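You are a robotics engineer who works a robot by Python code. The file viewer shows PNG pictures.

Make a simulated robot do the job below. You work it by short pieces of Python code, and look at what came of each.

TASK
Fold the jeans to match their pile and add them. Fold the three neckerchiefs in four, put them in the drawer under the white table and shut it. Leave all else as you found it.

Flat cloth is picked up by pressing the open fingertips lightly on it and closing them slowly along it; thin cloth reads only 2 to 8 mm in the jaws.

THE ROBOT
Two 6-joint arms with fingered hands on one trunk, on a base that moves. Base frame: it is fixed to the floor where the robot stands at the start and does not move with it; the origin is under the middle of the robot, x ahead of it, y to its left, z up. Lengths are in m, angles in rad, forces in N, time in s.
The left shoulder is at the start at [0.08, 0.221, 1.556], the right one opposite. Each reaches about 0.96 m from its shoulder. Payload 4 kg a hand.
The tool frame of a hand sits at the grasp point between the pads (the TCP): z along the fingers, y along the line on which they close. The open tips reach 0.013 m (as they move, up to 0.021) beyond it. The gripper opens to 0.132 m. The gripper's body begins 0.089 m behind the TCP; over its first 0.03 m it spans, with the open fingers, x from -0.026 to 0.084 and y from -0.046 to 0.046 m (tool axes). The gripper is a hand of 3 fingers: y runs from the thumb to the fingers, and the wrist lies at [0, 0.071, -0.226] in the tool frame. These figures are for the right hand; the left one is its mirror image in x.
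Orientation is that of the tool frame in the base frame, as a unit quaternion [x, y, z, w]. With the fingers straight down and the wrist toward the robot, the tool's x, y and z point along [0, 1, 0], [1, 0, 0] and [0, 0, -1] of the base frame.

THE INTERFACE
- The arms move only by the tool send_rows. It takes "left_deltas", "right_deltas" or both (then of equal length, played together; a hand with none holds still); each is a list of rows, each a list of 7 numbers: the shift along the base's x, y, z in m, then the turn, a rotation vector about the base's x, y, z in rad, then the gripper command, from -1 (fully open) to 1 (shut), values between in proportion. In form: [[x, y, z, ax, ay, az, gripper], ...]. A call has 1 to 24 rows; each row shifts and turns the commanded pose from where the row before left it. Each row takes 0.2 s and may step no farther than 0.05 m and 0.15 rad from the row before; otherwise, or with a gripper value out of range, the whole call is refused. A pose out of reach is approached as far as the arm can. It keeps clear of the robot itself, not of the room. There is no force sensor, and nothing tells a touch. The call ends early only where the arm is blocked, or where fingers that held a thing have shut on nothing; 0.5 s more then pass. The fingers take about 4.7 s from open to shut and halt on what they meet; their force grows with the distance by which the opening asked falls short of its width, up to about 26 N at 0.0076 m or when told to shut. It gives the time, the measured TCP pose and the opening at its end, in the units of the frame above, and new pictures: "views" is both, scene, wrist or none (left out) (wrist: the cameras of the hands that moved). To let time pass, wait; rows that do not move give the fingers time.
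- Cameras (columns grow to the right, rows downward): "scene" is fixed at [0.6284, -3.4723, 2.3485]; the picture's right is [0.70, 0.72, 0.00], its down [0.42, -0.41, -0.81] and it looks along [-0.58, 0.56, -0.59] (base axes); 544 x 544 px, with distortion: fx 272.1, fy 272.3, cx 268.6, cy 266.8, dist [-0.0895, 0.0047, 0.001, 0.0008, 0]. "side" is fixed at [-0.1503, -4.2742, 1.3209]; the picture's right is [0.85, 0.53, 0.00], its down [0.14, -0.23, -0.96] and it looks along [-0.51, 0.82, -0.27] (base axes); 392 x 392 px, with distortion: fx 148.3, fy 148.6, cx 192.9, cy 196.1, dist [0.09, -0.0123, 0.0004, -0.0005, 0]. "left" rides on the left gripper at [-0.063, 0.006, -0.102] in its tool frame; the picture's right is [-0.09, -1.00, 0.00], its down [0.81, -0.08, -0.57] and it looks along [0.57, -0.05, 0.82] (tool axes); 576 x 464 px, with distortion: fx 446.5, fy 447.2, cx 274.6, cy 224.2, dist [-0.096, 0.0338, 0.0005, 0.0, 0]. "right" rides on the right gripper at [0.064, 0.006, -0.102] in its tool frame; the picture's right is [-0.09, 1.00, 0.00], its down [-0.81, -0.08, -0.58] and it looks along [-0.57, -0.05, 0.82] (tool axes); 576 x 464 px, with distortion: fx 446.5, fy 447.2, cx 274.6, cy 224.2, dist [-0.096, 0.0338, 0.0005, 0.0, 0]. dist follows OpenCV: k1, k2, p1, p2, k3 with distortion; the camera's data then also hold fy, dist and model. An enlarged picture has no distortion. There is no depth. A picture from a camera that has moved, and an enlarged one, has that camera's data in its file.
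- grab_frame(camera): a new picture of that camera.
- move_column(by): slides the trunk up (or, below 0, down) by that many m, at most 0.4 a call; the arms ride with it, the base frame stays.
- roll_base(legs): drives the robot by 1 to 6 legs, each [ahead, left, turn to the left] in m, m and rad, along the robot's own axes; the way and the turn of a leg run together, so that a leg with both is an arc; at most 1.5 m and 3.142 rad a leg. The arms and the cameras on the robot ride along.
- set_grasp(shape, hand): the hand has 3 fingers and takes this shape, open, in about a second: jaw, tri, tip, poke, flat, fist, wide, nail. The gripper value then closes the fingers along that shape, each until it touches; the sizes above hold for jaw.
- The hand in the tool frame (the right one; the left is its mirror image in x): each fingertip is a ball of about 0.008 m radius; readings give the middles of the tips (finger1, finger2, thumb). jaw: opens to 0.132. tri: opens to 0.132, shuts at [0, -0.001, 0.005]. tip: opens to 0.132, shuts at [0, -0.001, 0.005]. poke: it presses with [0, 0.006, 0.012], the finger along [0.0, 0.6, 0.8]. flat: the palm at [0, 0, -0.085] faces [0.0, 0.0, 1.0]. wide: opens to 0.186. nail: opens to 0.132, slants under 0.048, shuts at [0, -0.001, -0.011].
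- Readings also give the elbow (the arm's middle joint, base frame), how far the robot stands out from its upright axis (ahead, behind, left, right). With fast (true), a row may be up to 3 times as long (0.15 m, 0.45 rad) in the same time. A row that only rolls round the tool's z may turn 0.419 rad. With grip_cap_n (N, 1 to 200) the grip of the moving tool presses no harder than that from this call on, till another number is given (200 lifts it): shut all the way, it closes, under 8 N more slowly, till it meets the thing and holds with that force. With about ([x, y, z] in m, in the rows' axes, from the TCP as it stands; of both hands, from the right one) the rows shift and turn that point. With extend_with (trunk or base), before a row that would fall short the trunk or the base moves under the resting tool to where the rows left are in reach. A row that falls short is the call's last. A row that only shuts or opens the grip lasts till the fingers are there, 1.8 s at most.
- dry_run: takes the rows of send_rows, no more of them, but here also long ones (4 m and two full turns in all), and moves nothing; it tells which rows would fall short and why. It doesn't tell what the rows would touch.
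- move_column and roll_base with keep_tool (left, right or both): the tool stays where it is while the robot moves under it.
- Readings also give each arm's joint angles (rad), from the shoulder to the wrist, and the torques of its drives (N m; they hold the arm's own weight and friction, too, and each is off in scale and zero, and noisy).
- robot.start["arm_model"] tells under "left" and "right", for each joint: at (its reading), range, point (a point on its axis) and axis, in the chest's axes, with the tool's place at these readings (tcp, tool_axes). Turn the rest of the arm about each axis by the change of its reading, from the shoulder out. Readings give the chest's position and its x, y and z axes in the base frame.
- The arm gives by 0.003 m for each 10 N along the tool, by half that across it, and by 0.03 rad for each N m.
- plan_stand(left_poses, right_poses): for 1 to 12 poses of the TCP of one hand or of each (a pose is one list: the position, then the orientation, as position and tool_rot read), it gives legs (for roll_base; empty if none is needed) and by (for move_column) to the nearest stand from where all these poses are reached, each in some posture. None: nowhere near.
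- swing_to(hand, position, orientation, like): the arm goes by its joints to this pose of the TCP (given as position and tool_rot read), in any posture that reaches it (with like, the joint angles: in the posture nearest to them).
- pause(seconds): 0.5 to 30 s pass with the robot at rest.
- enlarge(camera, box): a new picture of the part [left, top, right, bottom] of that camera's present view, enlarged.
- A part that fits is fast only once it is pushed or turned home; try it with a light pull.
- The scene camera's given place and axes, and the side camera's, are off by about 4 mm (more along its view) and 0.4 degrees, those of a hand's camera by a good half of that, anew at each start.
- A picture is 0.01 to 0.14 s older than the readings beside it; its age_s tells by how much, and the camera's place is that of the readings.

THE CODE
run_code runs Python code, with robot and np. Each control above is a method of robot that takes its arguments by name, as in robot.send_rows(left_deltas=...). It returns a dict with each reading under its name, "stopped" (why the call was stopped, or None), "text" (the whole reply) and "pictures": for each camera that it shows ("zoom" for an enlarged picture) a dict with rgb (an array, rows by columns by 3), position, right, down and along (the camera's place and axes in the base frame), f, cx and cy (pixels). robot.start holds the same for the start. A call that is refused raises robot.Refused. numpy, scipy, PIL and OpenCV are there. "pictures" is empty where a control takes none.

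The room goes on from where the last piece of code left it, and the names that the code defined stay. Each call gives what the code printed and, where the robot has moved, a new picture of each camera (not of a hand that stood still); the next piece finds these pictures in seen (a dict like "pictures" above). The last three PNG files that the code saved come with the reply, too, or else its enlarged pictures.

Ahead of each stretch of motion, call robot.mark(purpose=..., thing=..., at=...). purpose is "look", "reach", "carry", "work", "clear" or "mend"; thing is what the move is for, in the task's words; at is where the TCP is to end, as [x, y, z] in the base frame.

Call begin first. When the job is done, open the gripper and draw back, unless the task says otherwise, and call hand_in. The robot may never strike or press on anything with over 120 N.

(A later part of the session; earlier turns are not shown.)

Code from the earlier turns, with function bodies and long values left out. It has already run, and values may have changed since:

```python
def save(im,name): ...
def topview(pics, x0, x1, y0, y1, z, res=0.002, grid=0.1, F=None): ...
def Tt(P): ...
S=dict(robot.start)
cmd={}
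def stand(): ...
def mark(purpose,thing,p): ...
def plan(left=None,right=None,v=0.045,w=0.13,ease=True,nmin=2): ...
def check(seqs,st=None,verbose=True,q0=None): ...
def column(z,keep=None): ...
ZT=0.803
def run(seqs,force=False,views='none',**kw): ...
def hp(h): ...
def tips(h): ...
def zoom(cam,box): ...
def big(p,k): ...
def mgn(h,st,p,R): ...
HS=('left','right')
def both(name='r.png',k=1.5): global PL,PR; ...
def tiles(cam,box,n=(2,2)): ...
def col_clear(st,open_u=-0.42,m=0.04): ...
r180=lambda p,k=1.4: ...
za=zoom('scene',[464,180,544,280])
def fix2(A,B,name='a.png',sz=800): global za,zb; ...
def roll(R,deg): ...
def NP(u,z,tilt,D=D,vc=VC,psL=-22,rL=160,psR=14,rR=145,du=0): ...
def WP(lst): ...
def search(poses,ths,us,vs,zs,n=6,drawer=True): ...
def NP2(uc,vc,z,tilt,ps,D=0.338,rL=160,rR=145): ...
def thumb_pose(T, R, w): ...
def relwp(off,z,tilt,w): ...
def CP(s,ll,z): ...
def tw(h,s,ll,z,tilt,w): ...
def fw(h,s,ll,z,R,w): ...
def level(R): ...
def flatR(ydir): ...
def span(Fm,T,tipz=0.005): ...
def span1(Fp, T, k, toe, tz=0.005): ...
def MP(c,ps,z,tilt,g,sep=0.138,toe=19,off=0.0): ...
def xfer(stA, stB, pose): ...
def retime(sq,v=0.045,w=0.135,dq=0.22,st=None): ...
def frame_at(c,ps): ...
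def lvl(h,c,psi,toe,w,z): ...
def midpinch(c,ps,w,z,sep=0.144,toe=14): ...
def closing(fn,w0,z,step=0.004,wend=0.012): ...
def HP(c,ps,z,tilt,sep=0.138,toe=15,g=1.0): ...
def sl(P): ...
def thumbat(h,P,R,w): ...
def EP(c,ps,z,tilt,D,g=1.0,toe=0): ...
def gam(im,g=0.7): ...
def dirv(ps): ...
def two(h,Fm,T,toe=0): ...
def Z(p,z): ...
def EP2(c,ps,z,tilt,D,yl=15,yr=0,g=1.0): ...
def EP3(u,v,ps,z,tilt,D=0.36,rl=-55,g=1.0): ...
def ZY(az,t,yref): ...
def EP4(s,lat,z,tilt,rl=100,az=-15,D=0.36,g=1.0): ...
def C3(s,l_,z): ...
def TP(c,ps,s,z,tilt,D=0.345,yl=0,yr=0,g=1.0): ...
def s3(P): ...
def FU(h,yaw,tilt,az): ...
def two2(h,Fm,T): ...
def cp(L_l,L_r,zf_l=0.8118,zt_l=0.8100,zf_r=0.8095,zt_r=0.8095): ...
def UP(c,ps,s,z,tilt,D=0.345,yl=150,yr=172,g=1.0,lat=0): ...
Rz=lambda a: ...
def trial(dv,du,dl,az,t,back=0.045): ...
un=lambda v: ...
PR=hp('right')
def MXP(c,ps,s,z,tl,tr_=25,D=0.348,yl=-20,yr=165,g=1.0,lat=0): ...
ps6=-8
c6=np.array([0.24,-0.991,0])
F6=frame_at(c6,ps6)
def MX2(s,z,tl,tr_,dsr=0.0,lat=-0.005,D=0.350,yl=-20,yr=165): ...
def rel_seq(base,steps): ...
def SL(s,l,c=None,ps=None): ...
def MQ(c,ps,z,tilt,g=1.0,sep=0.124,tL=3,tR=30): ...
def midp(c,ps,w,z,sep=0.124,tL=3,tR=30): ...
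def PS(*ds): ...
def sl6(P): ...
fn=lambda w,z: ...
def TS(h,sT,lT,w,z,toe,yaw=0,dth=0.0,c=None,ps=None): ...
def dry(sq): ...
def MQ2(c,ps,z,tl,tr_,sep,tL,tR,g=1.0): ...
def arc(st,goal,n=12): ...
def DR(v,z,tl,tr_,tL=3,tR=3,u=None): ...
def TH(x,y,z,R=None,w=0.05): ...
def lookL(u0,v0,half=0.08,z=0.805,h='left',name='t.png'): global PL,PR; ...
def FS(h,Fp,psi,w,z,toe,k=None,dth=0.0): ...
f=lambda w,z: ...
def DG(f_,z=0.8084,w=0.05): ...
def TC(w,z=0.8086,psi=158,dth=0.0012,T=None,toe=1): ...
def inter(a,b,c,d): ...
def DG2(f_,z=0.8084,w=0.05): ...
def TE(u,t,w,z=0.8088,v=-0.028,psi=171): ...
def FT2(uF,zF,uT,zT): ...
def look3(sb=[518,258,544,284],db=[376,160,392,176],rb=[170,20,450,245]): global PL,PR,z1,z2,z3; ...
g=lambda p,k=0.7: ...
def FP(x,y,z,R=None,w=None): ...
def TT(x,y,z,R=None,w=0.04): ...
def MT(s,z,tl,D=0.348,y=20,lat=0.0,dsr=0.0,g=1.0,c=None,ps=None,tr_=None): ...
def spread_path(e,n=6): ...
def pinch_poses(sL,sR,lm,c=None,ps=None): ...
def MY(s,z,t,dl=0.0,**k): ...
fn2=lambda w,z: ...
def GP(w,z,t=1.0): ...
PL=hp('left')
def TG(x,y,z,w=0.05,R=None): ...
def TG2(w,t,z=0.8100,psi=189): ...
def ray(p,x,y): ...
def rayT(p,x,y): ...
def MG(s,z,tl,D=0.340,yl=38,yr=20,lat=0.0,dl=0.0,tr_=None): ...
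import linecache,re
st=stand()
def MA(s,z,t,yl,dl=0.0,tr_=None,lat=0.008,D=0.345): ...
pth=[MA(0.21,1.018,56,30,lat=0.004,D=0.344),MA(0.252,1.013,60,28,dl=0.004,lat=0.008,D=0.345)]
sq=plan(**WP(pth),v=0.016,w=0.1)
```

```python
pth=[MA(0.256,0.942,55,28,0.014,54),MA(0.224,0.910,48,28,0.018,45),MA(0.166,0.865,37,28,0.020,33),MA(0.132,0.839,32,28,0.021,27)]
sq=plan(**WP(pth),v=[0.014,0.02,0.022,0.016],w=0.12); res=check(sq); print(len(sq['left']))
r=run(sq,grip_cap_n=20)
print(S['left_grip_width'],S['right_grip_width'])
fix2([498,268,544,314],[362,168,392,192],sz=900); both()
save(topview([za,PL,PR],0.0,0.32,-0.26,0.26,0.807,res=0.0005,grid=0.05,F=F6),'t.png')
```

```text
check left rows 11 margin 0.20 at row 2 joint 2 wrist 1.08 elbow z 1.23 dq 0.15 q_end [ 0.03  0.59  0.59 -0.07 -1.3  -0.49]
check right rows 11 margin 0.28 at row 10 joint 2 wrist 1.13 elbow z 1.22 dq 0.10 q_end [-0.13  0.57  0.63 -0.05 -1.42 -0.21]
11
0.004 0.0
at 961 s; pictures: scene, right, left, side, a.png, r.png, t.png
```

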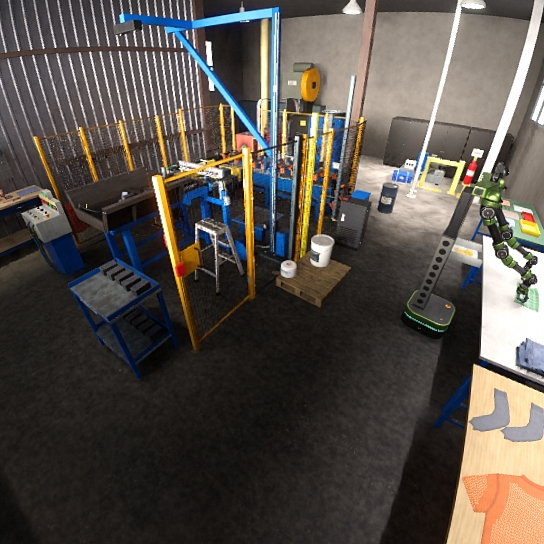

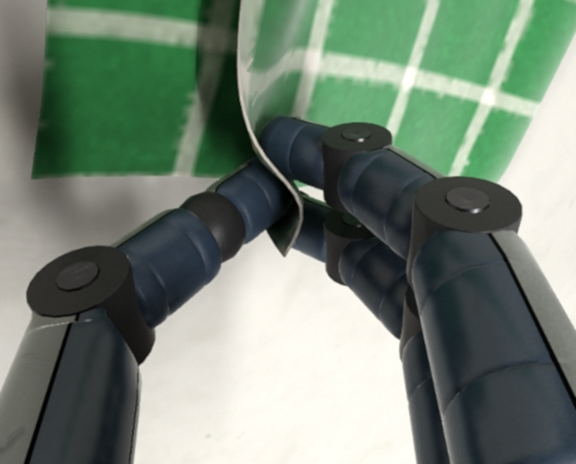

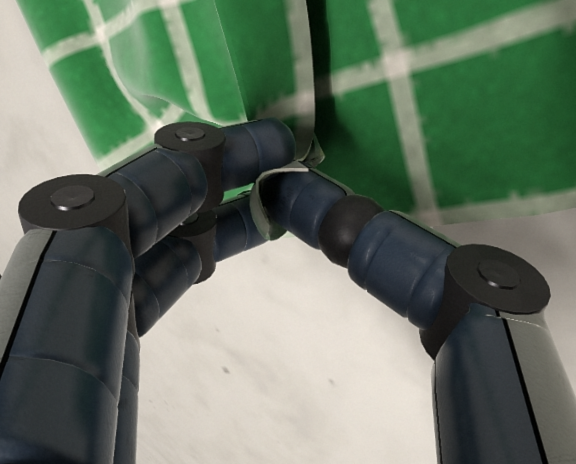

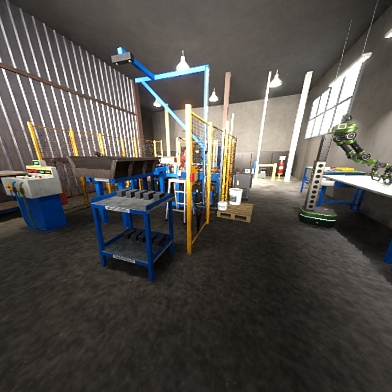

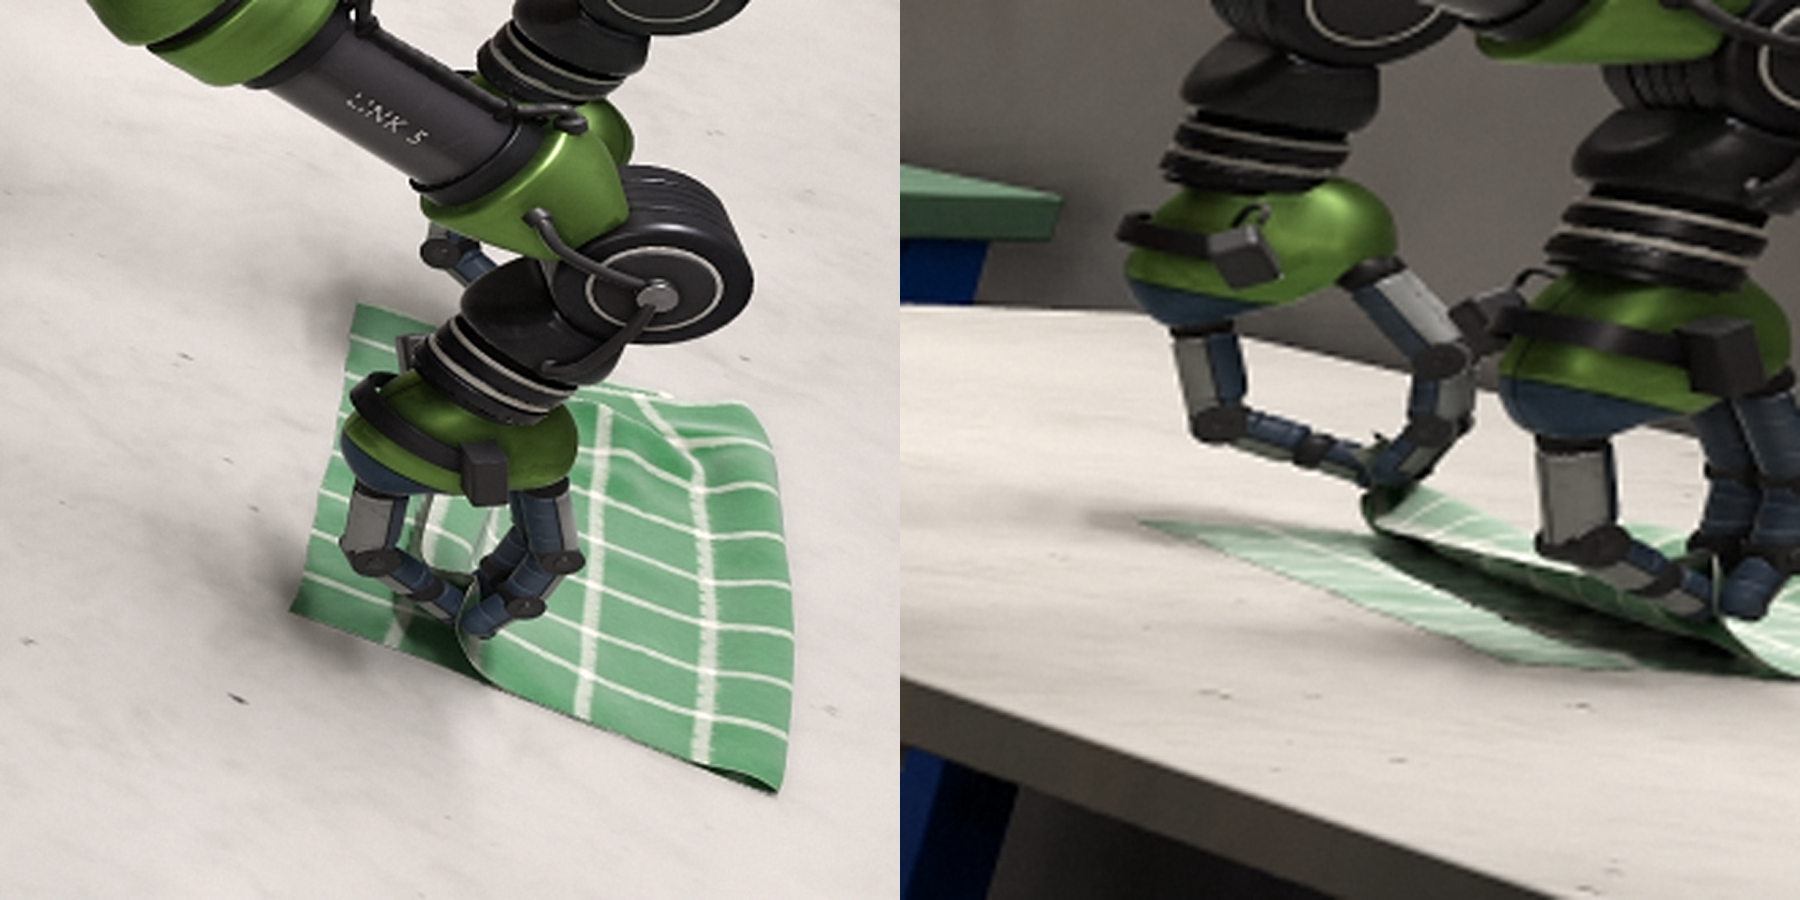

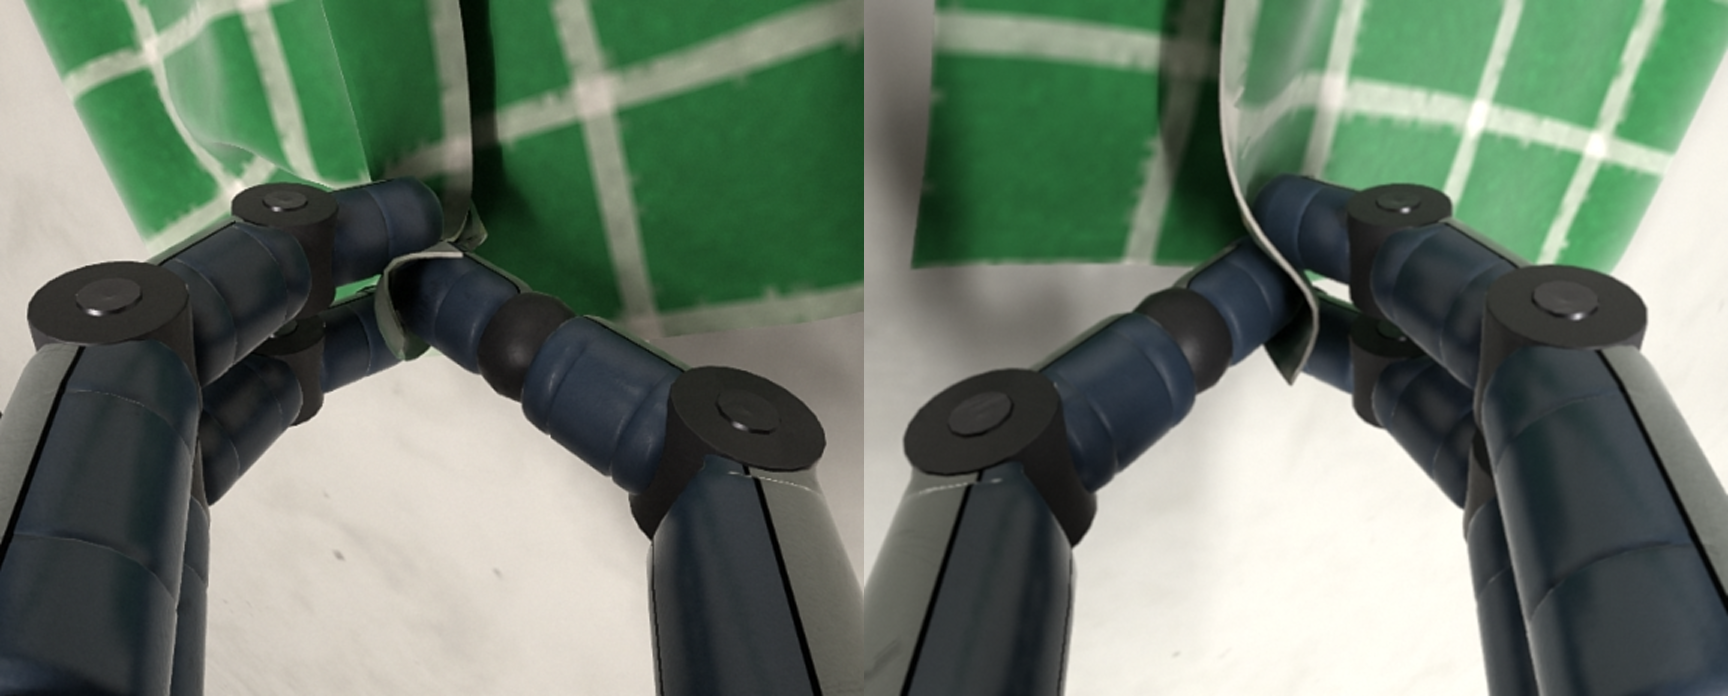

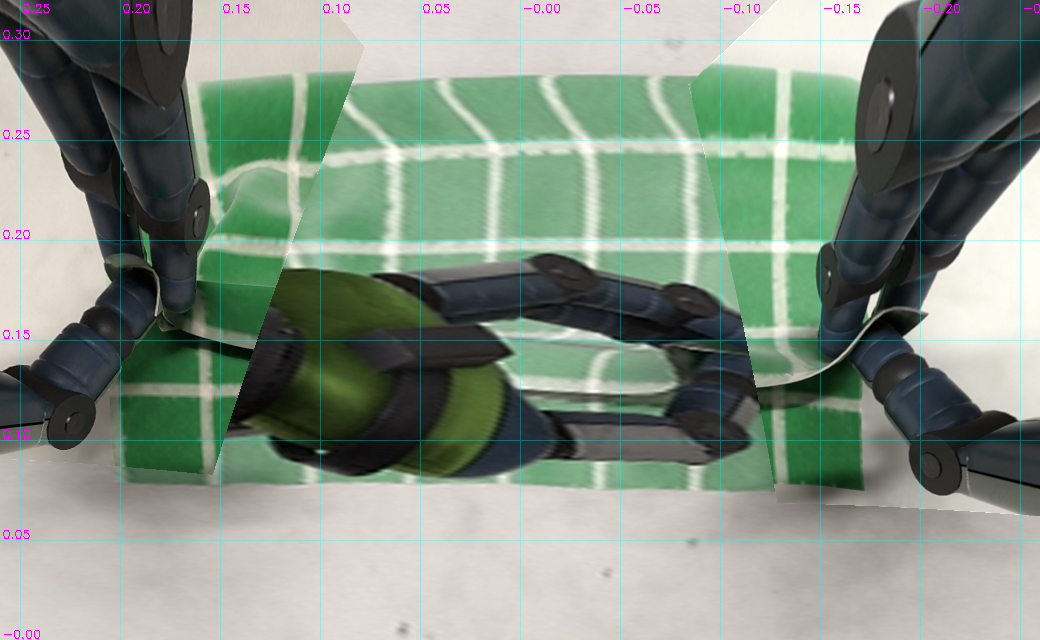

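```python
z1=zoom('left',[0,0,360,290]); z1=big(z1,1000/z1['rgb'].shape[0]); save(g(z1,0.9),'z1.png')
z2=zoom('scene',[522,283,540,297]); z2=big(z2,800/z2['rgb'].shape[0]); save(g(z2,1.2),'z2.png')
save(topview([PL],0.06,0.32,0.02,0.26,0.807,res=0.0003,grid=0.02,F=F6),'t.png')
```

```text
at 961 s; pictures: z1.png, z2.png, t.png
```

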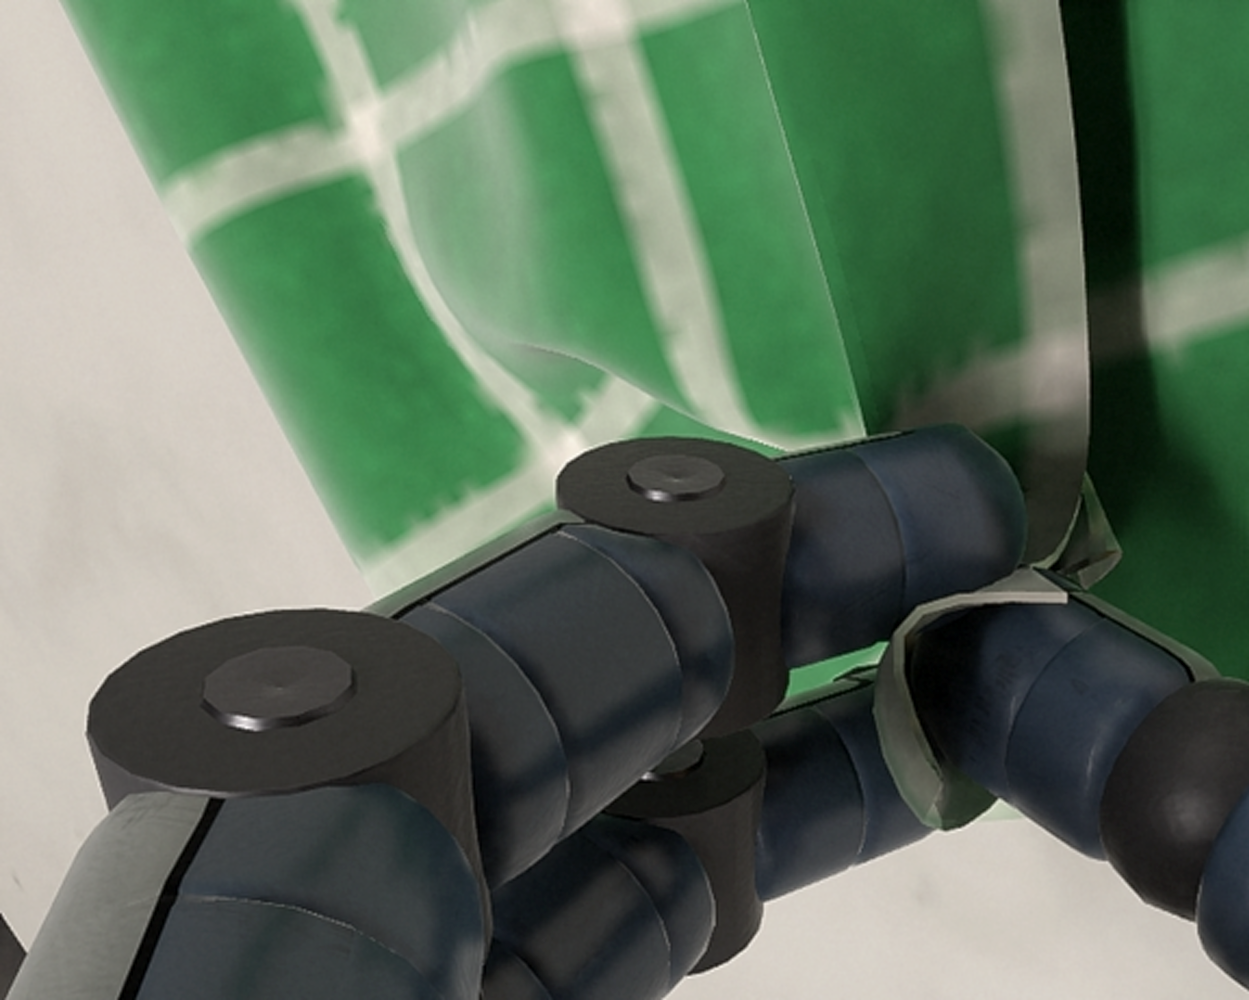

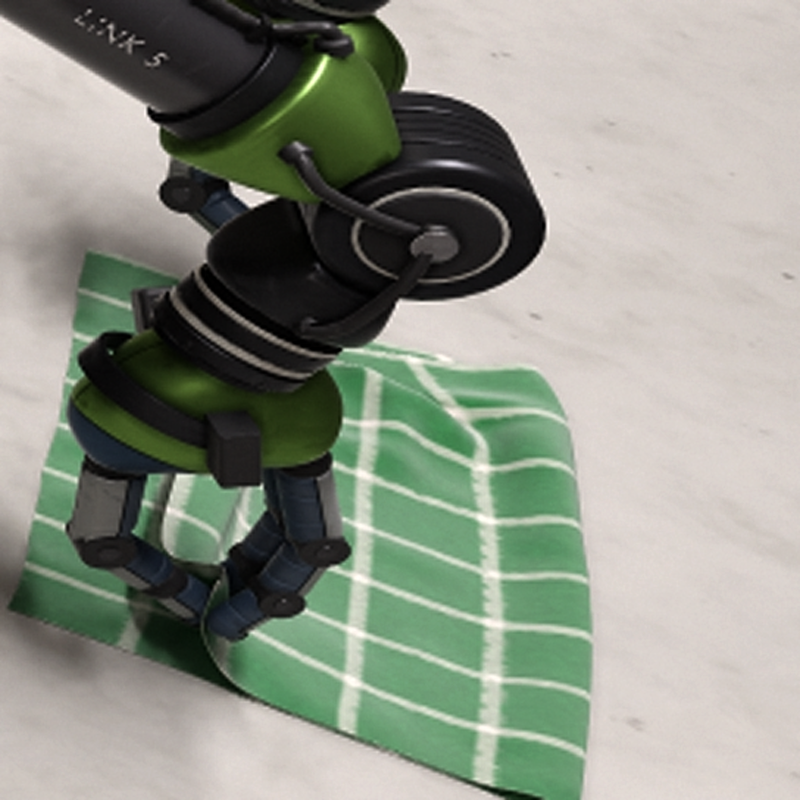

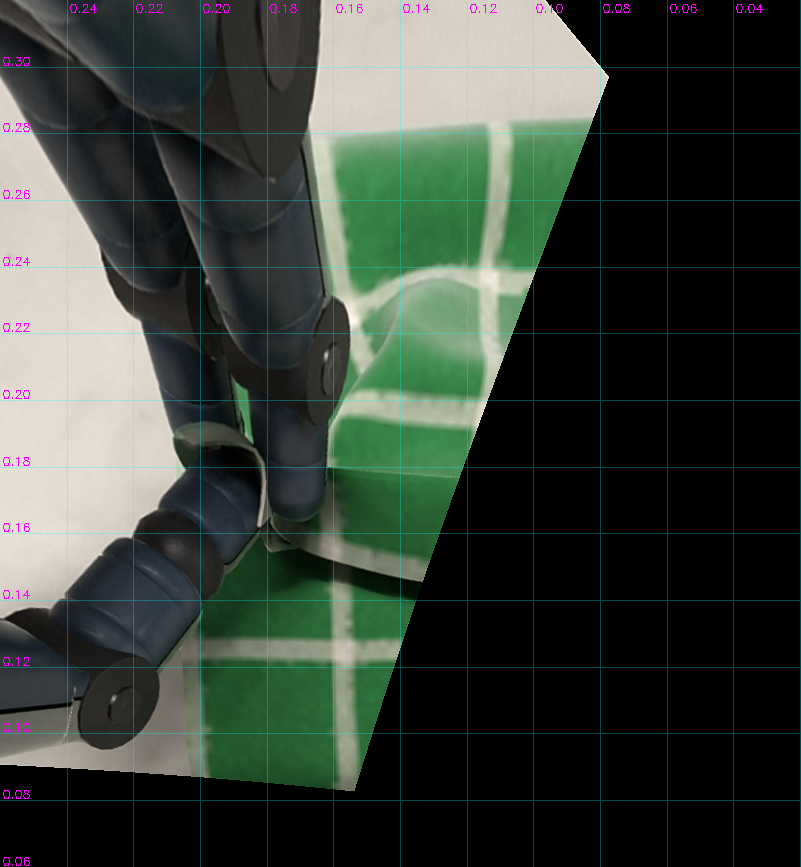

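```python
z1=zoom('side',[376,178,392,188]); z1=big(z1,1500/z1['rgb'].shape[1]); save(g(z1,0.8),'z1.png')
z2=zoom('scene',[514,286,532,304]); z2=big(z2,1000/z2['rgb'].shape[0]); save(g(z2,0.9),'z2.png')
z3=zoom('right',[120,0,400,270]); z3=big(z3,900/z3['rgb'].shape[0]); save(g(z3,0.9),'z3.png')
for h in HS: print(h,[sl6(t).tolist() for t in tips(h)],[t[2].round(4) for t in tips(h)])
print(sl6(Tt(PL['position'])),Tt(PL['position'])[2],sl6(Tt(PR['position'])),Tt(PR['position'])[2])
```

```text
left [[0.1537, 0.1671], [0.1665, 0.1873], [0.1523, 0.1809]] [np.float64(0.8381), np.float64(0.8393), np.float64(0.8368)]
right [[0.135, -0.1509], [0.1423, -0.1735], [0.1319, -0.1648]] [np.float64(0.8337), np.float64(0.8345), np.float64(0.8319)]
[0.0805 0.1473] 0.9281 [ 0.0725 -0.118 ] 0.9307
at 961 s; pictures: z1.png, z2.png, z3.png
```

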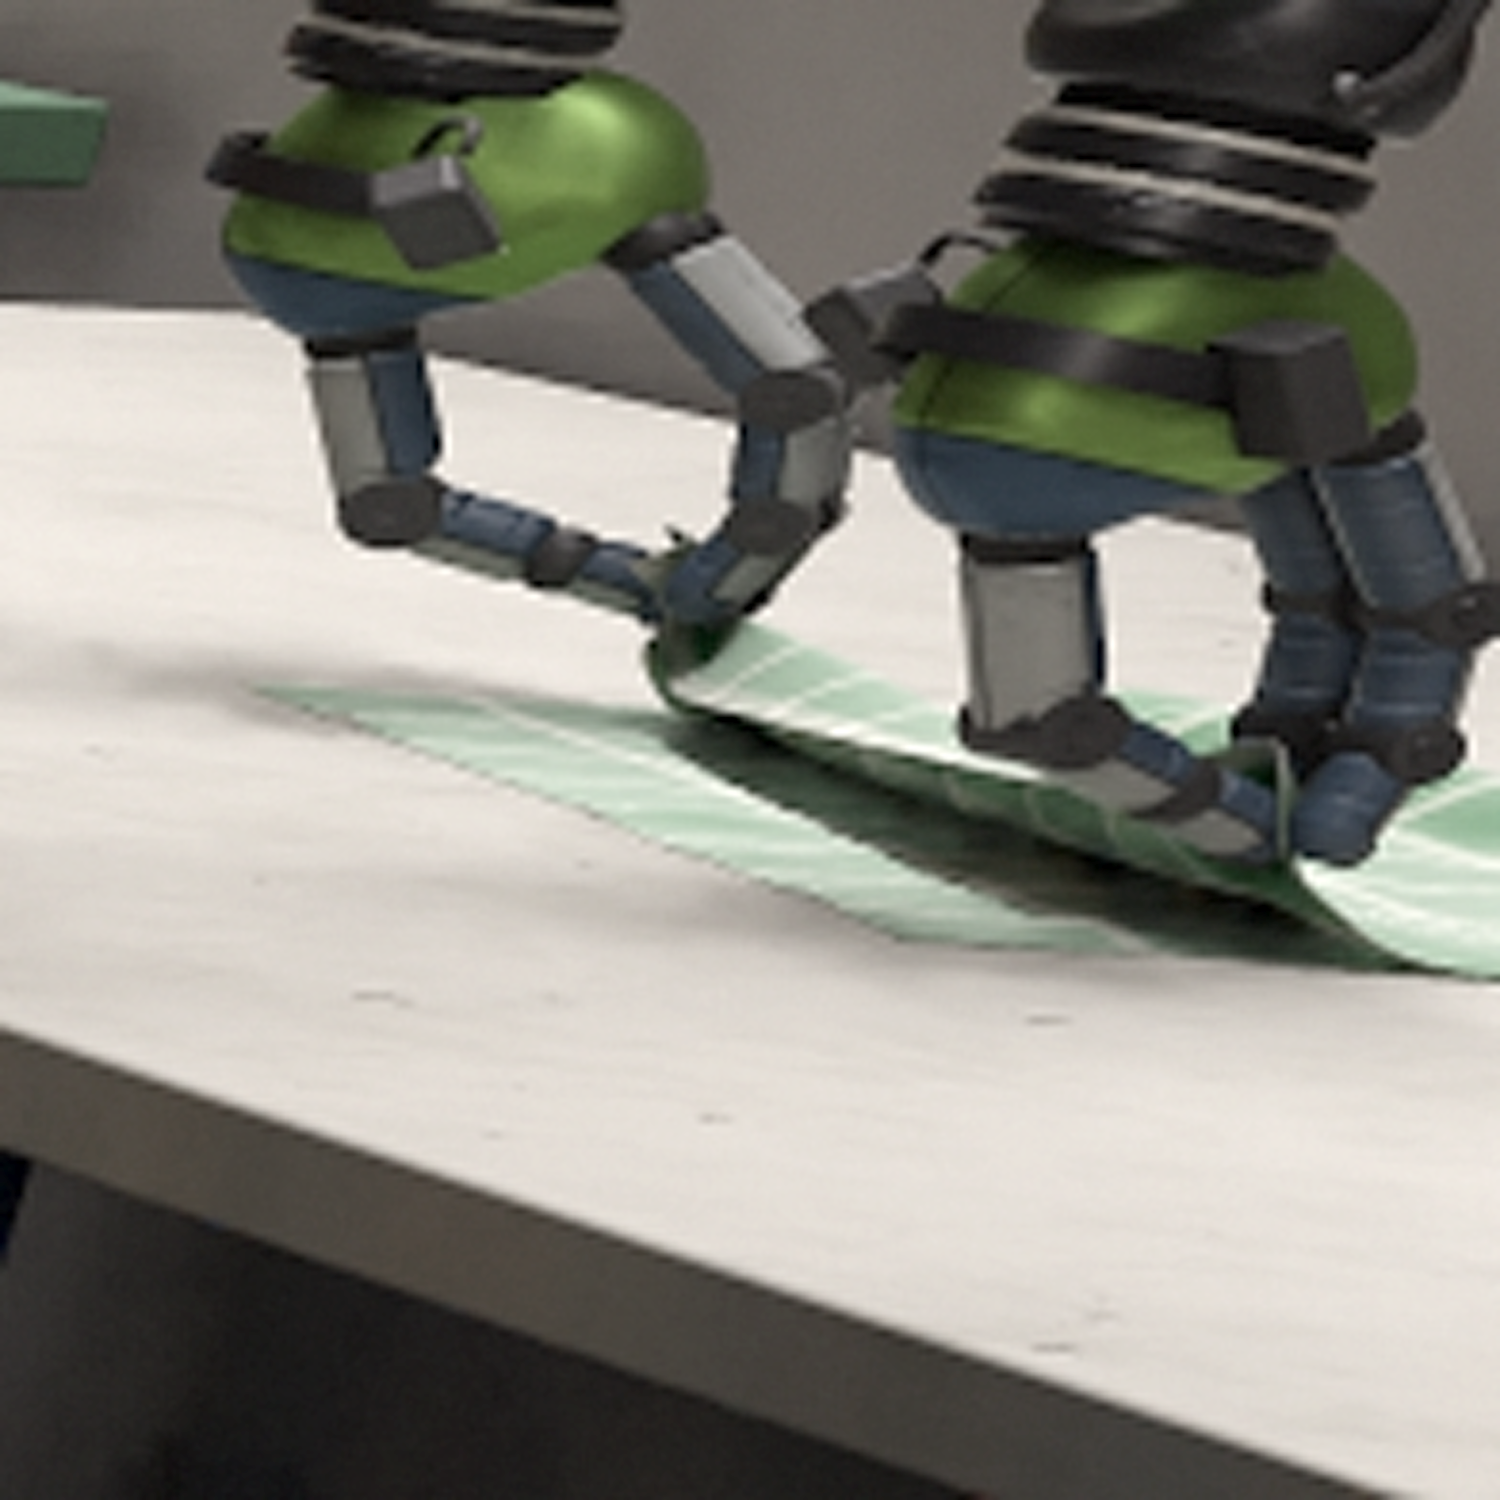

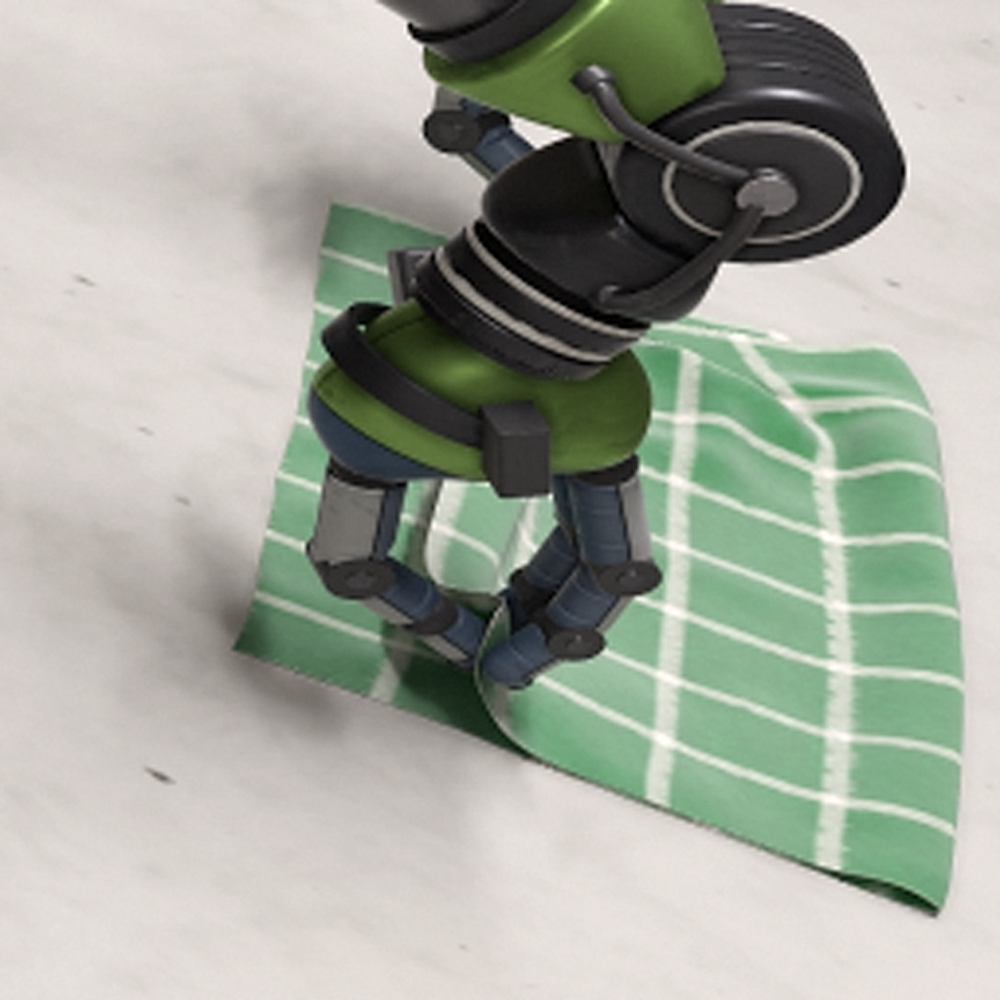

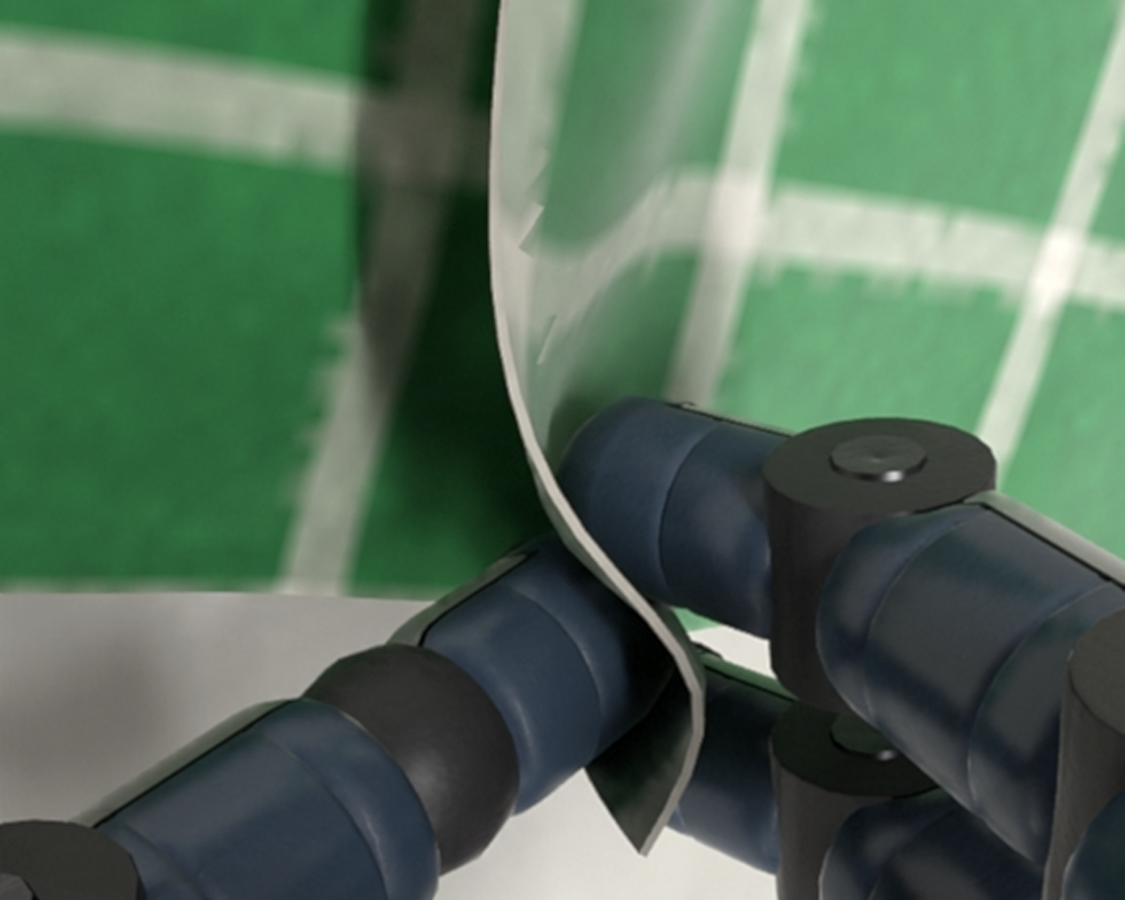

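```python
pth=[MG(0.120,0.832,30.5,D=0.347,yl=28,lat=0.009,dl=0.029,tr_=25.5),MG(0.110,0.827,29,D=0.348,yl=28,lat=0.0095,dl=0.035,tr_=24)]
sq=plan(**WP(pth),v=0.008,w=0.12); res=check(sq); print(len(sq['left']))
r=run(sq,grip_cap_n=20)
print(S['left_grip_width'],S['right_grip_width'])
fix2([498,268,544,314],[362,168,392,192],sz=900); both()
save(topview([za,PL,PR],0.0,0.32,-0.26,0.26,0.807,res=0.0005,grid=0.05,F=F6),'t.png')
for h in HS: print(h,[sl6(t).tolist() for t in tips(h)],[t[2].round(4) for t in tips(h)])
```

```text
check left rows 5 margin 0.09 at row 4 joint 2 wrist 1.26 elbow z 1.24 dq 0.06 q_end [ 0.02  0.65  0.44 -0.1  -1.26 -0.47]
check right rows 5 margin 0.28 at row 0 joint 2 wrist 1.43 elbow z 1.22 dq 0.04 q_end [-0.14  0.55  0.64 -0.06 -1.46 -0.2 ]
5
0.0038 0.0
left [[0.1455, 0.1702], [0.1585, 0.1902], [0.1442, 0.1839]] [np.float64(0.8253), np.float64(0.8264), np.float64(0.8244)]
right [[0.114, -0.15], [0.1206, -0.1731], [0.1101, -0.1645]] [np.float64(0.8224), np.float64(0.8222), np.float64(0.8199)]
at 962 s; pictures: scene, right, left, side, a.png, r.png, t.png
```

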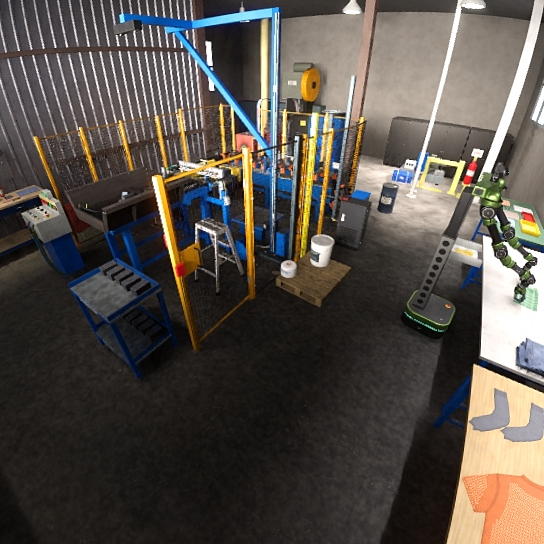

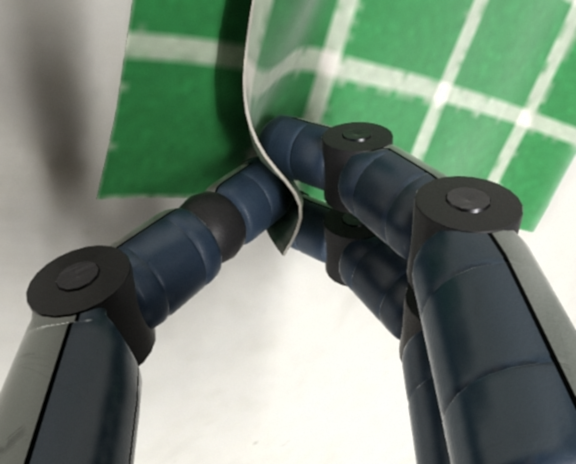

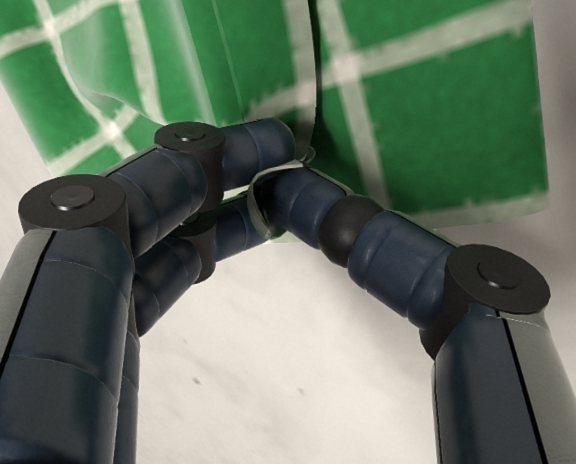

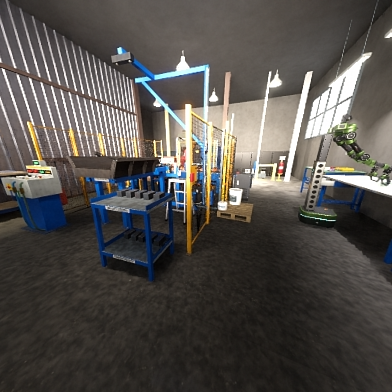

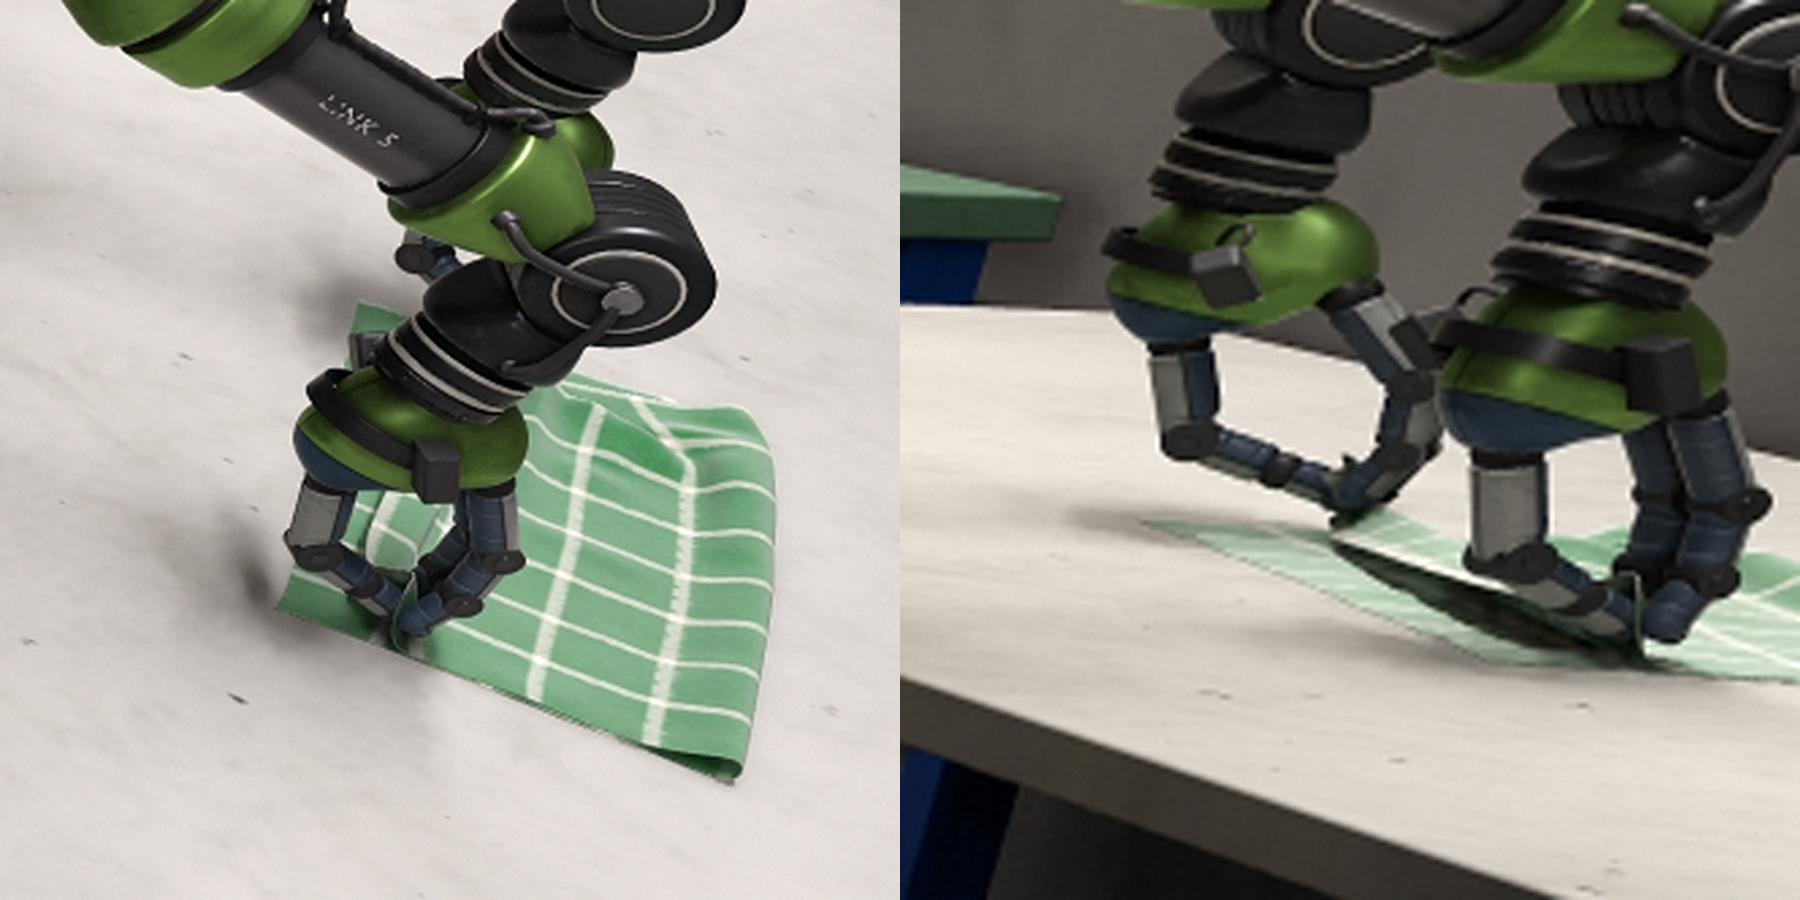

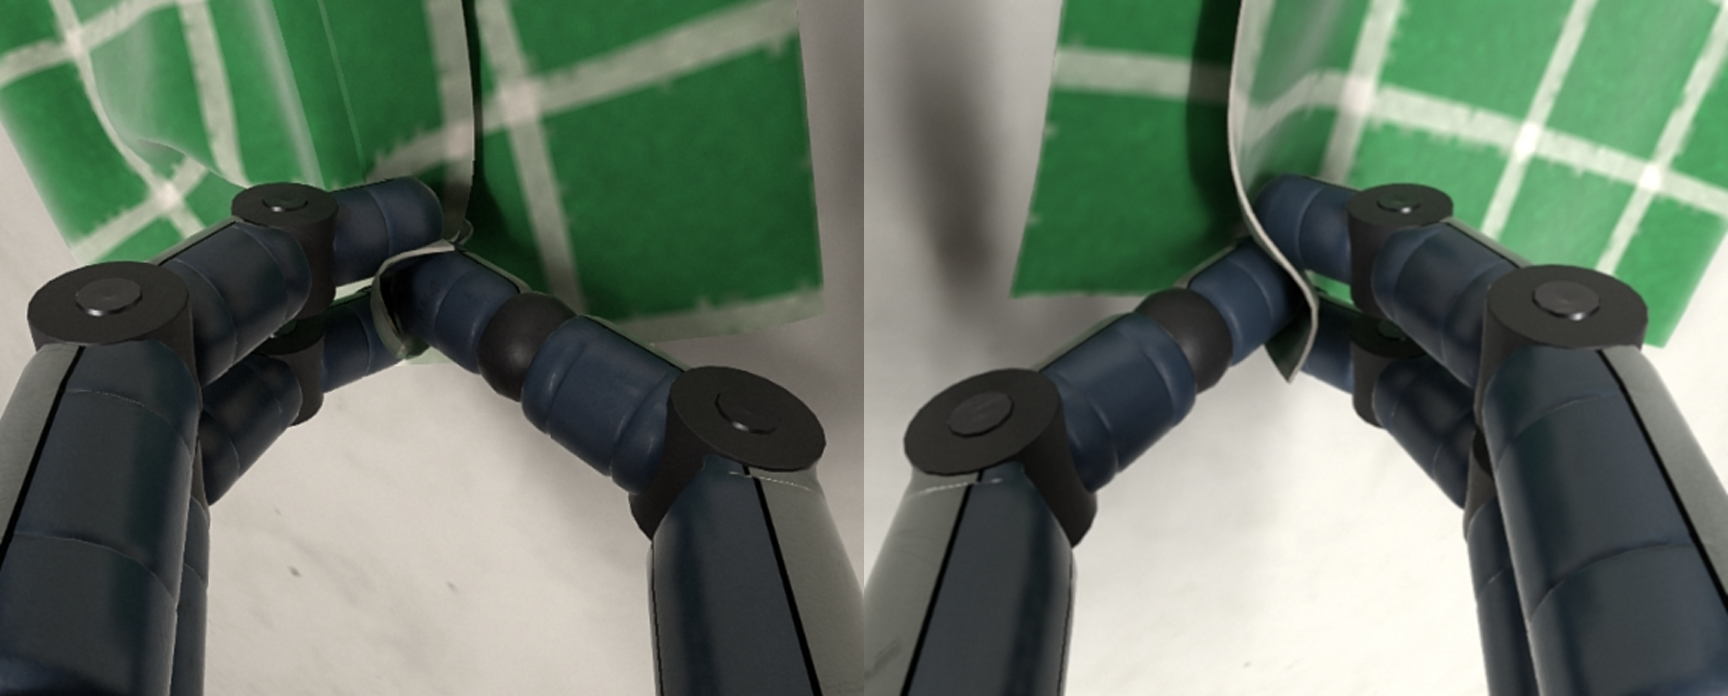

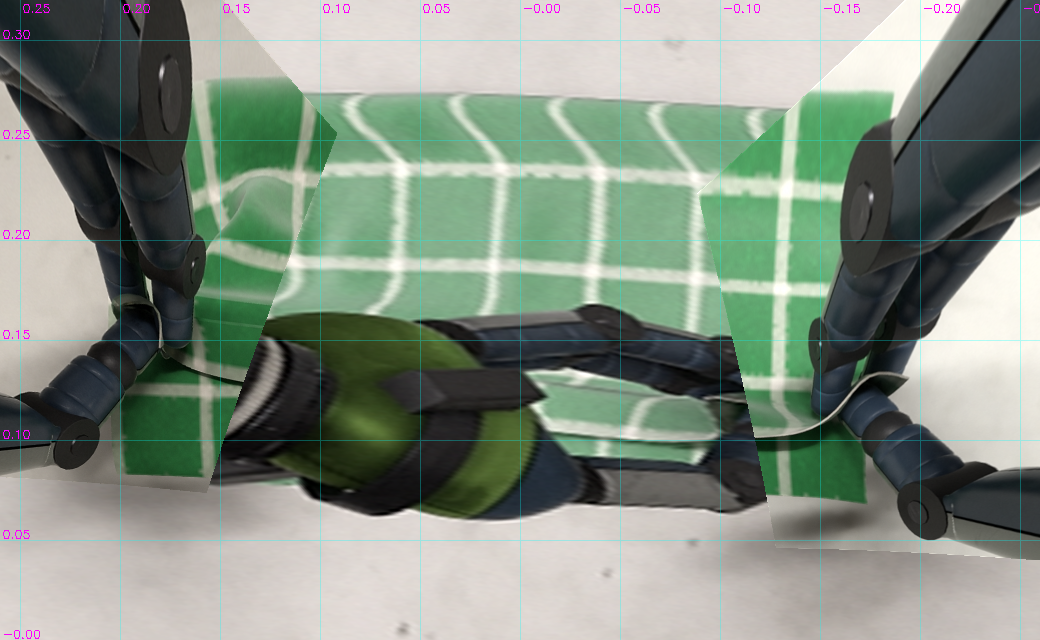

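```python
psR=ps6; b=pth[-1]
sqR=rel_seq({'right':b['right']},[(0.016,0.006,0.002),(0.026,0.014,0.004),(0.036,0.022,0.007),(0.044,0.030,0.010),(0.05,0.036,0.018)])
sqL=rel_seq({'left':b['left']},[(0.018,0.007,0.001),(0.028,0.016,0.002),(0.038,0.026,0.003),(0.046,0.036,0.005),(0.05,0.046,0.007)])
sq={**sqL,**sqR}; check(sq)
mark('clear','green neckerchief',sq['left'][-1][0]+[-0.02,0,0.09])
r=run(sq)
fix2([498,268,544,314],[362,168,392,192],sz=900); both()
save(topview([za,PL,PR],0.0,0.32,-0.26,0.26,0.807,res=0.0005,grid=0.05,F=F6),'t.png')
for h in HS: print(h,S[h+'_grip_width'],[sl6(t).tolist() for t in tips(h)],[t[2].round(4) for t in tips(h)])
```

```text
check left rows 5 margin 0.19 at row 0 joint 2 wrist 1.31 elbow z 1.20 dq 0.10 q_end [ 0.07  0.41  0.87 -0.1  -1.45 -0.53]
check right rows 5 margin 0.36 at row 0 joint 2 wrist 1.49 elbow z 1.19 dq 0.08 q_end [-0.13  0.36  0.99 -0.06 -1.63 -0.22]
left 0.0499 [[0.1271, 0.1782], [0.1379, 0.2001], [0.081, 0.2171]] [np.float64(0.846), np.float64(0.8455), np.float64(0.8133)]
right 0.0492 [[0.1038, -0.1544], [0.1113, -0.1776], [0.0494, -0.187]] [np.float64(0.8529), np.float64(0.8524), np.float64(0.827)]
at 964 s; pictures: scene, right, left, side, a.png, r.png, t.png
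```

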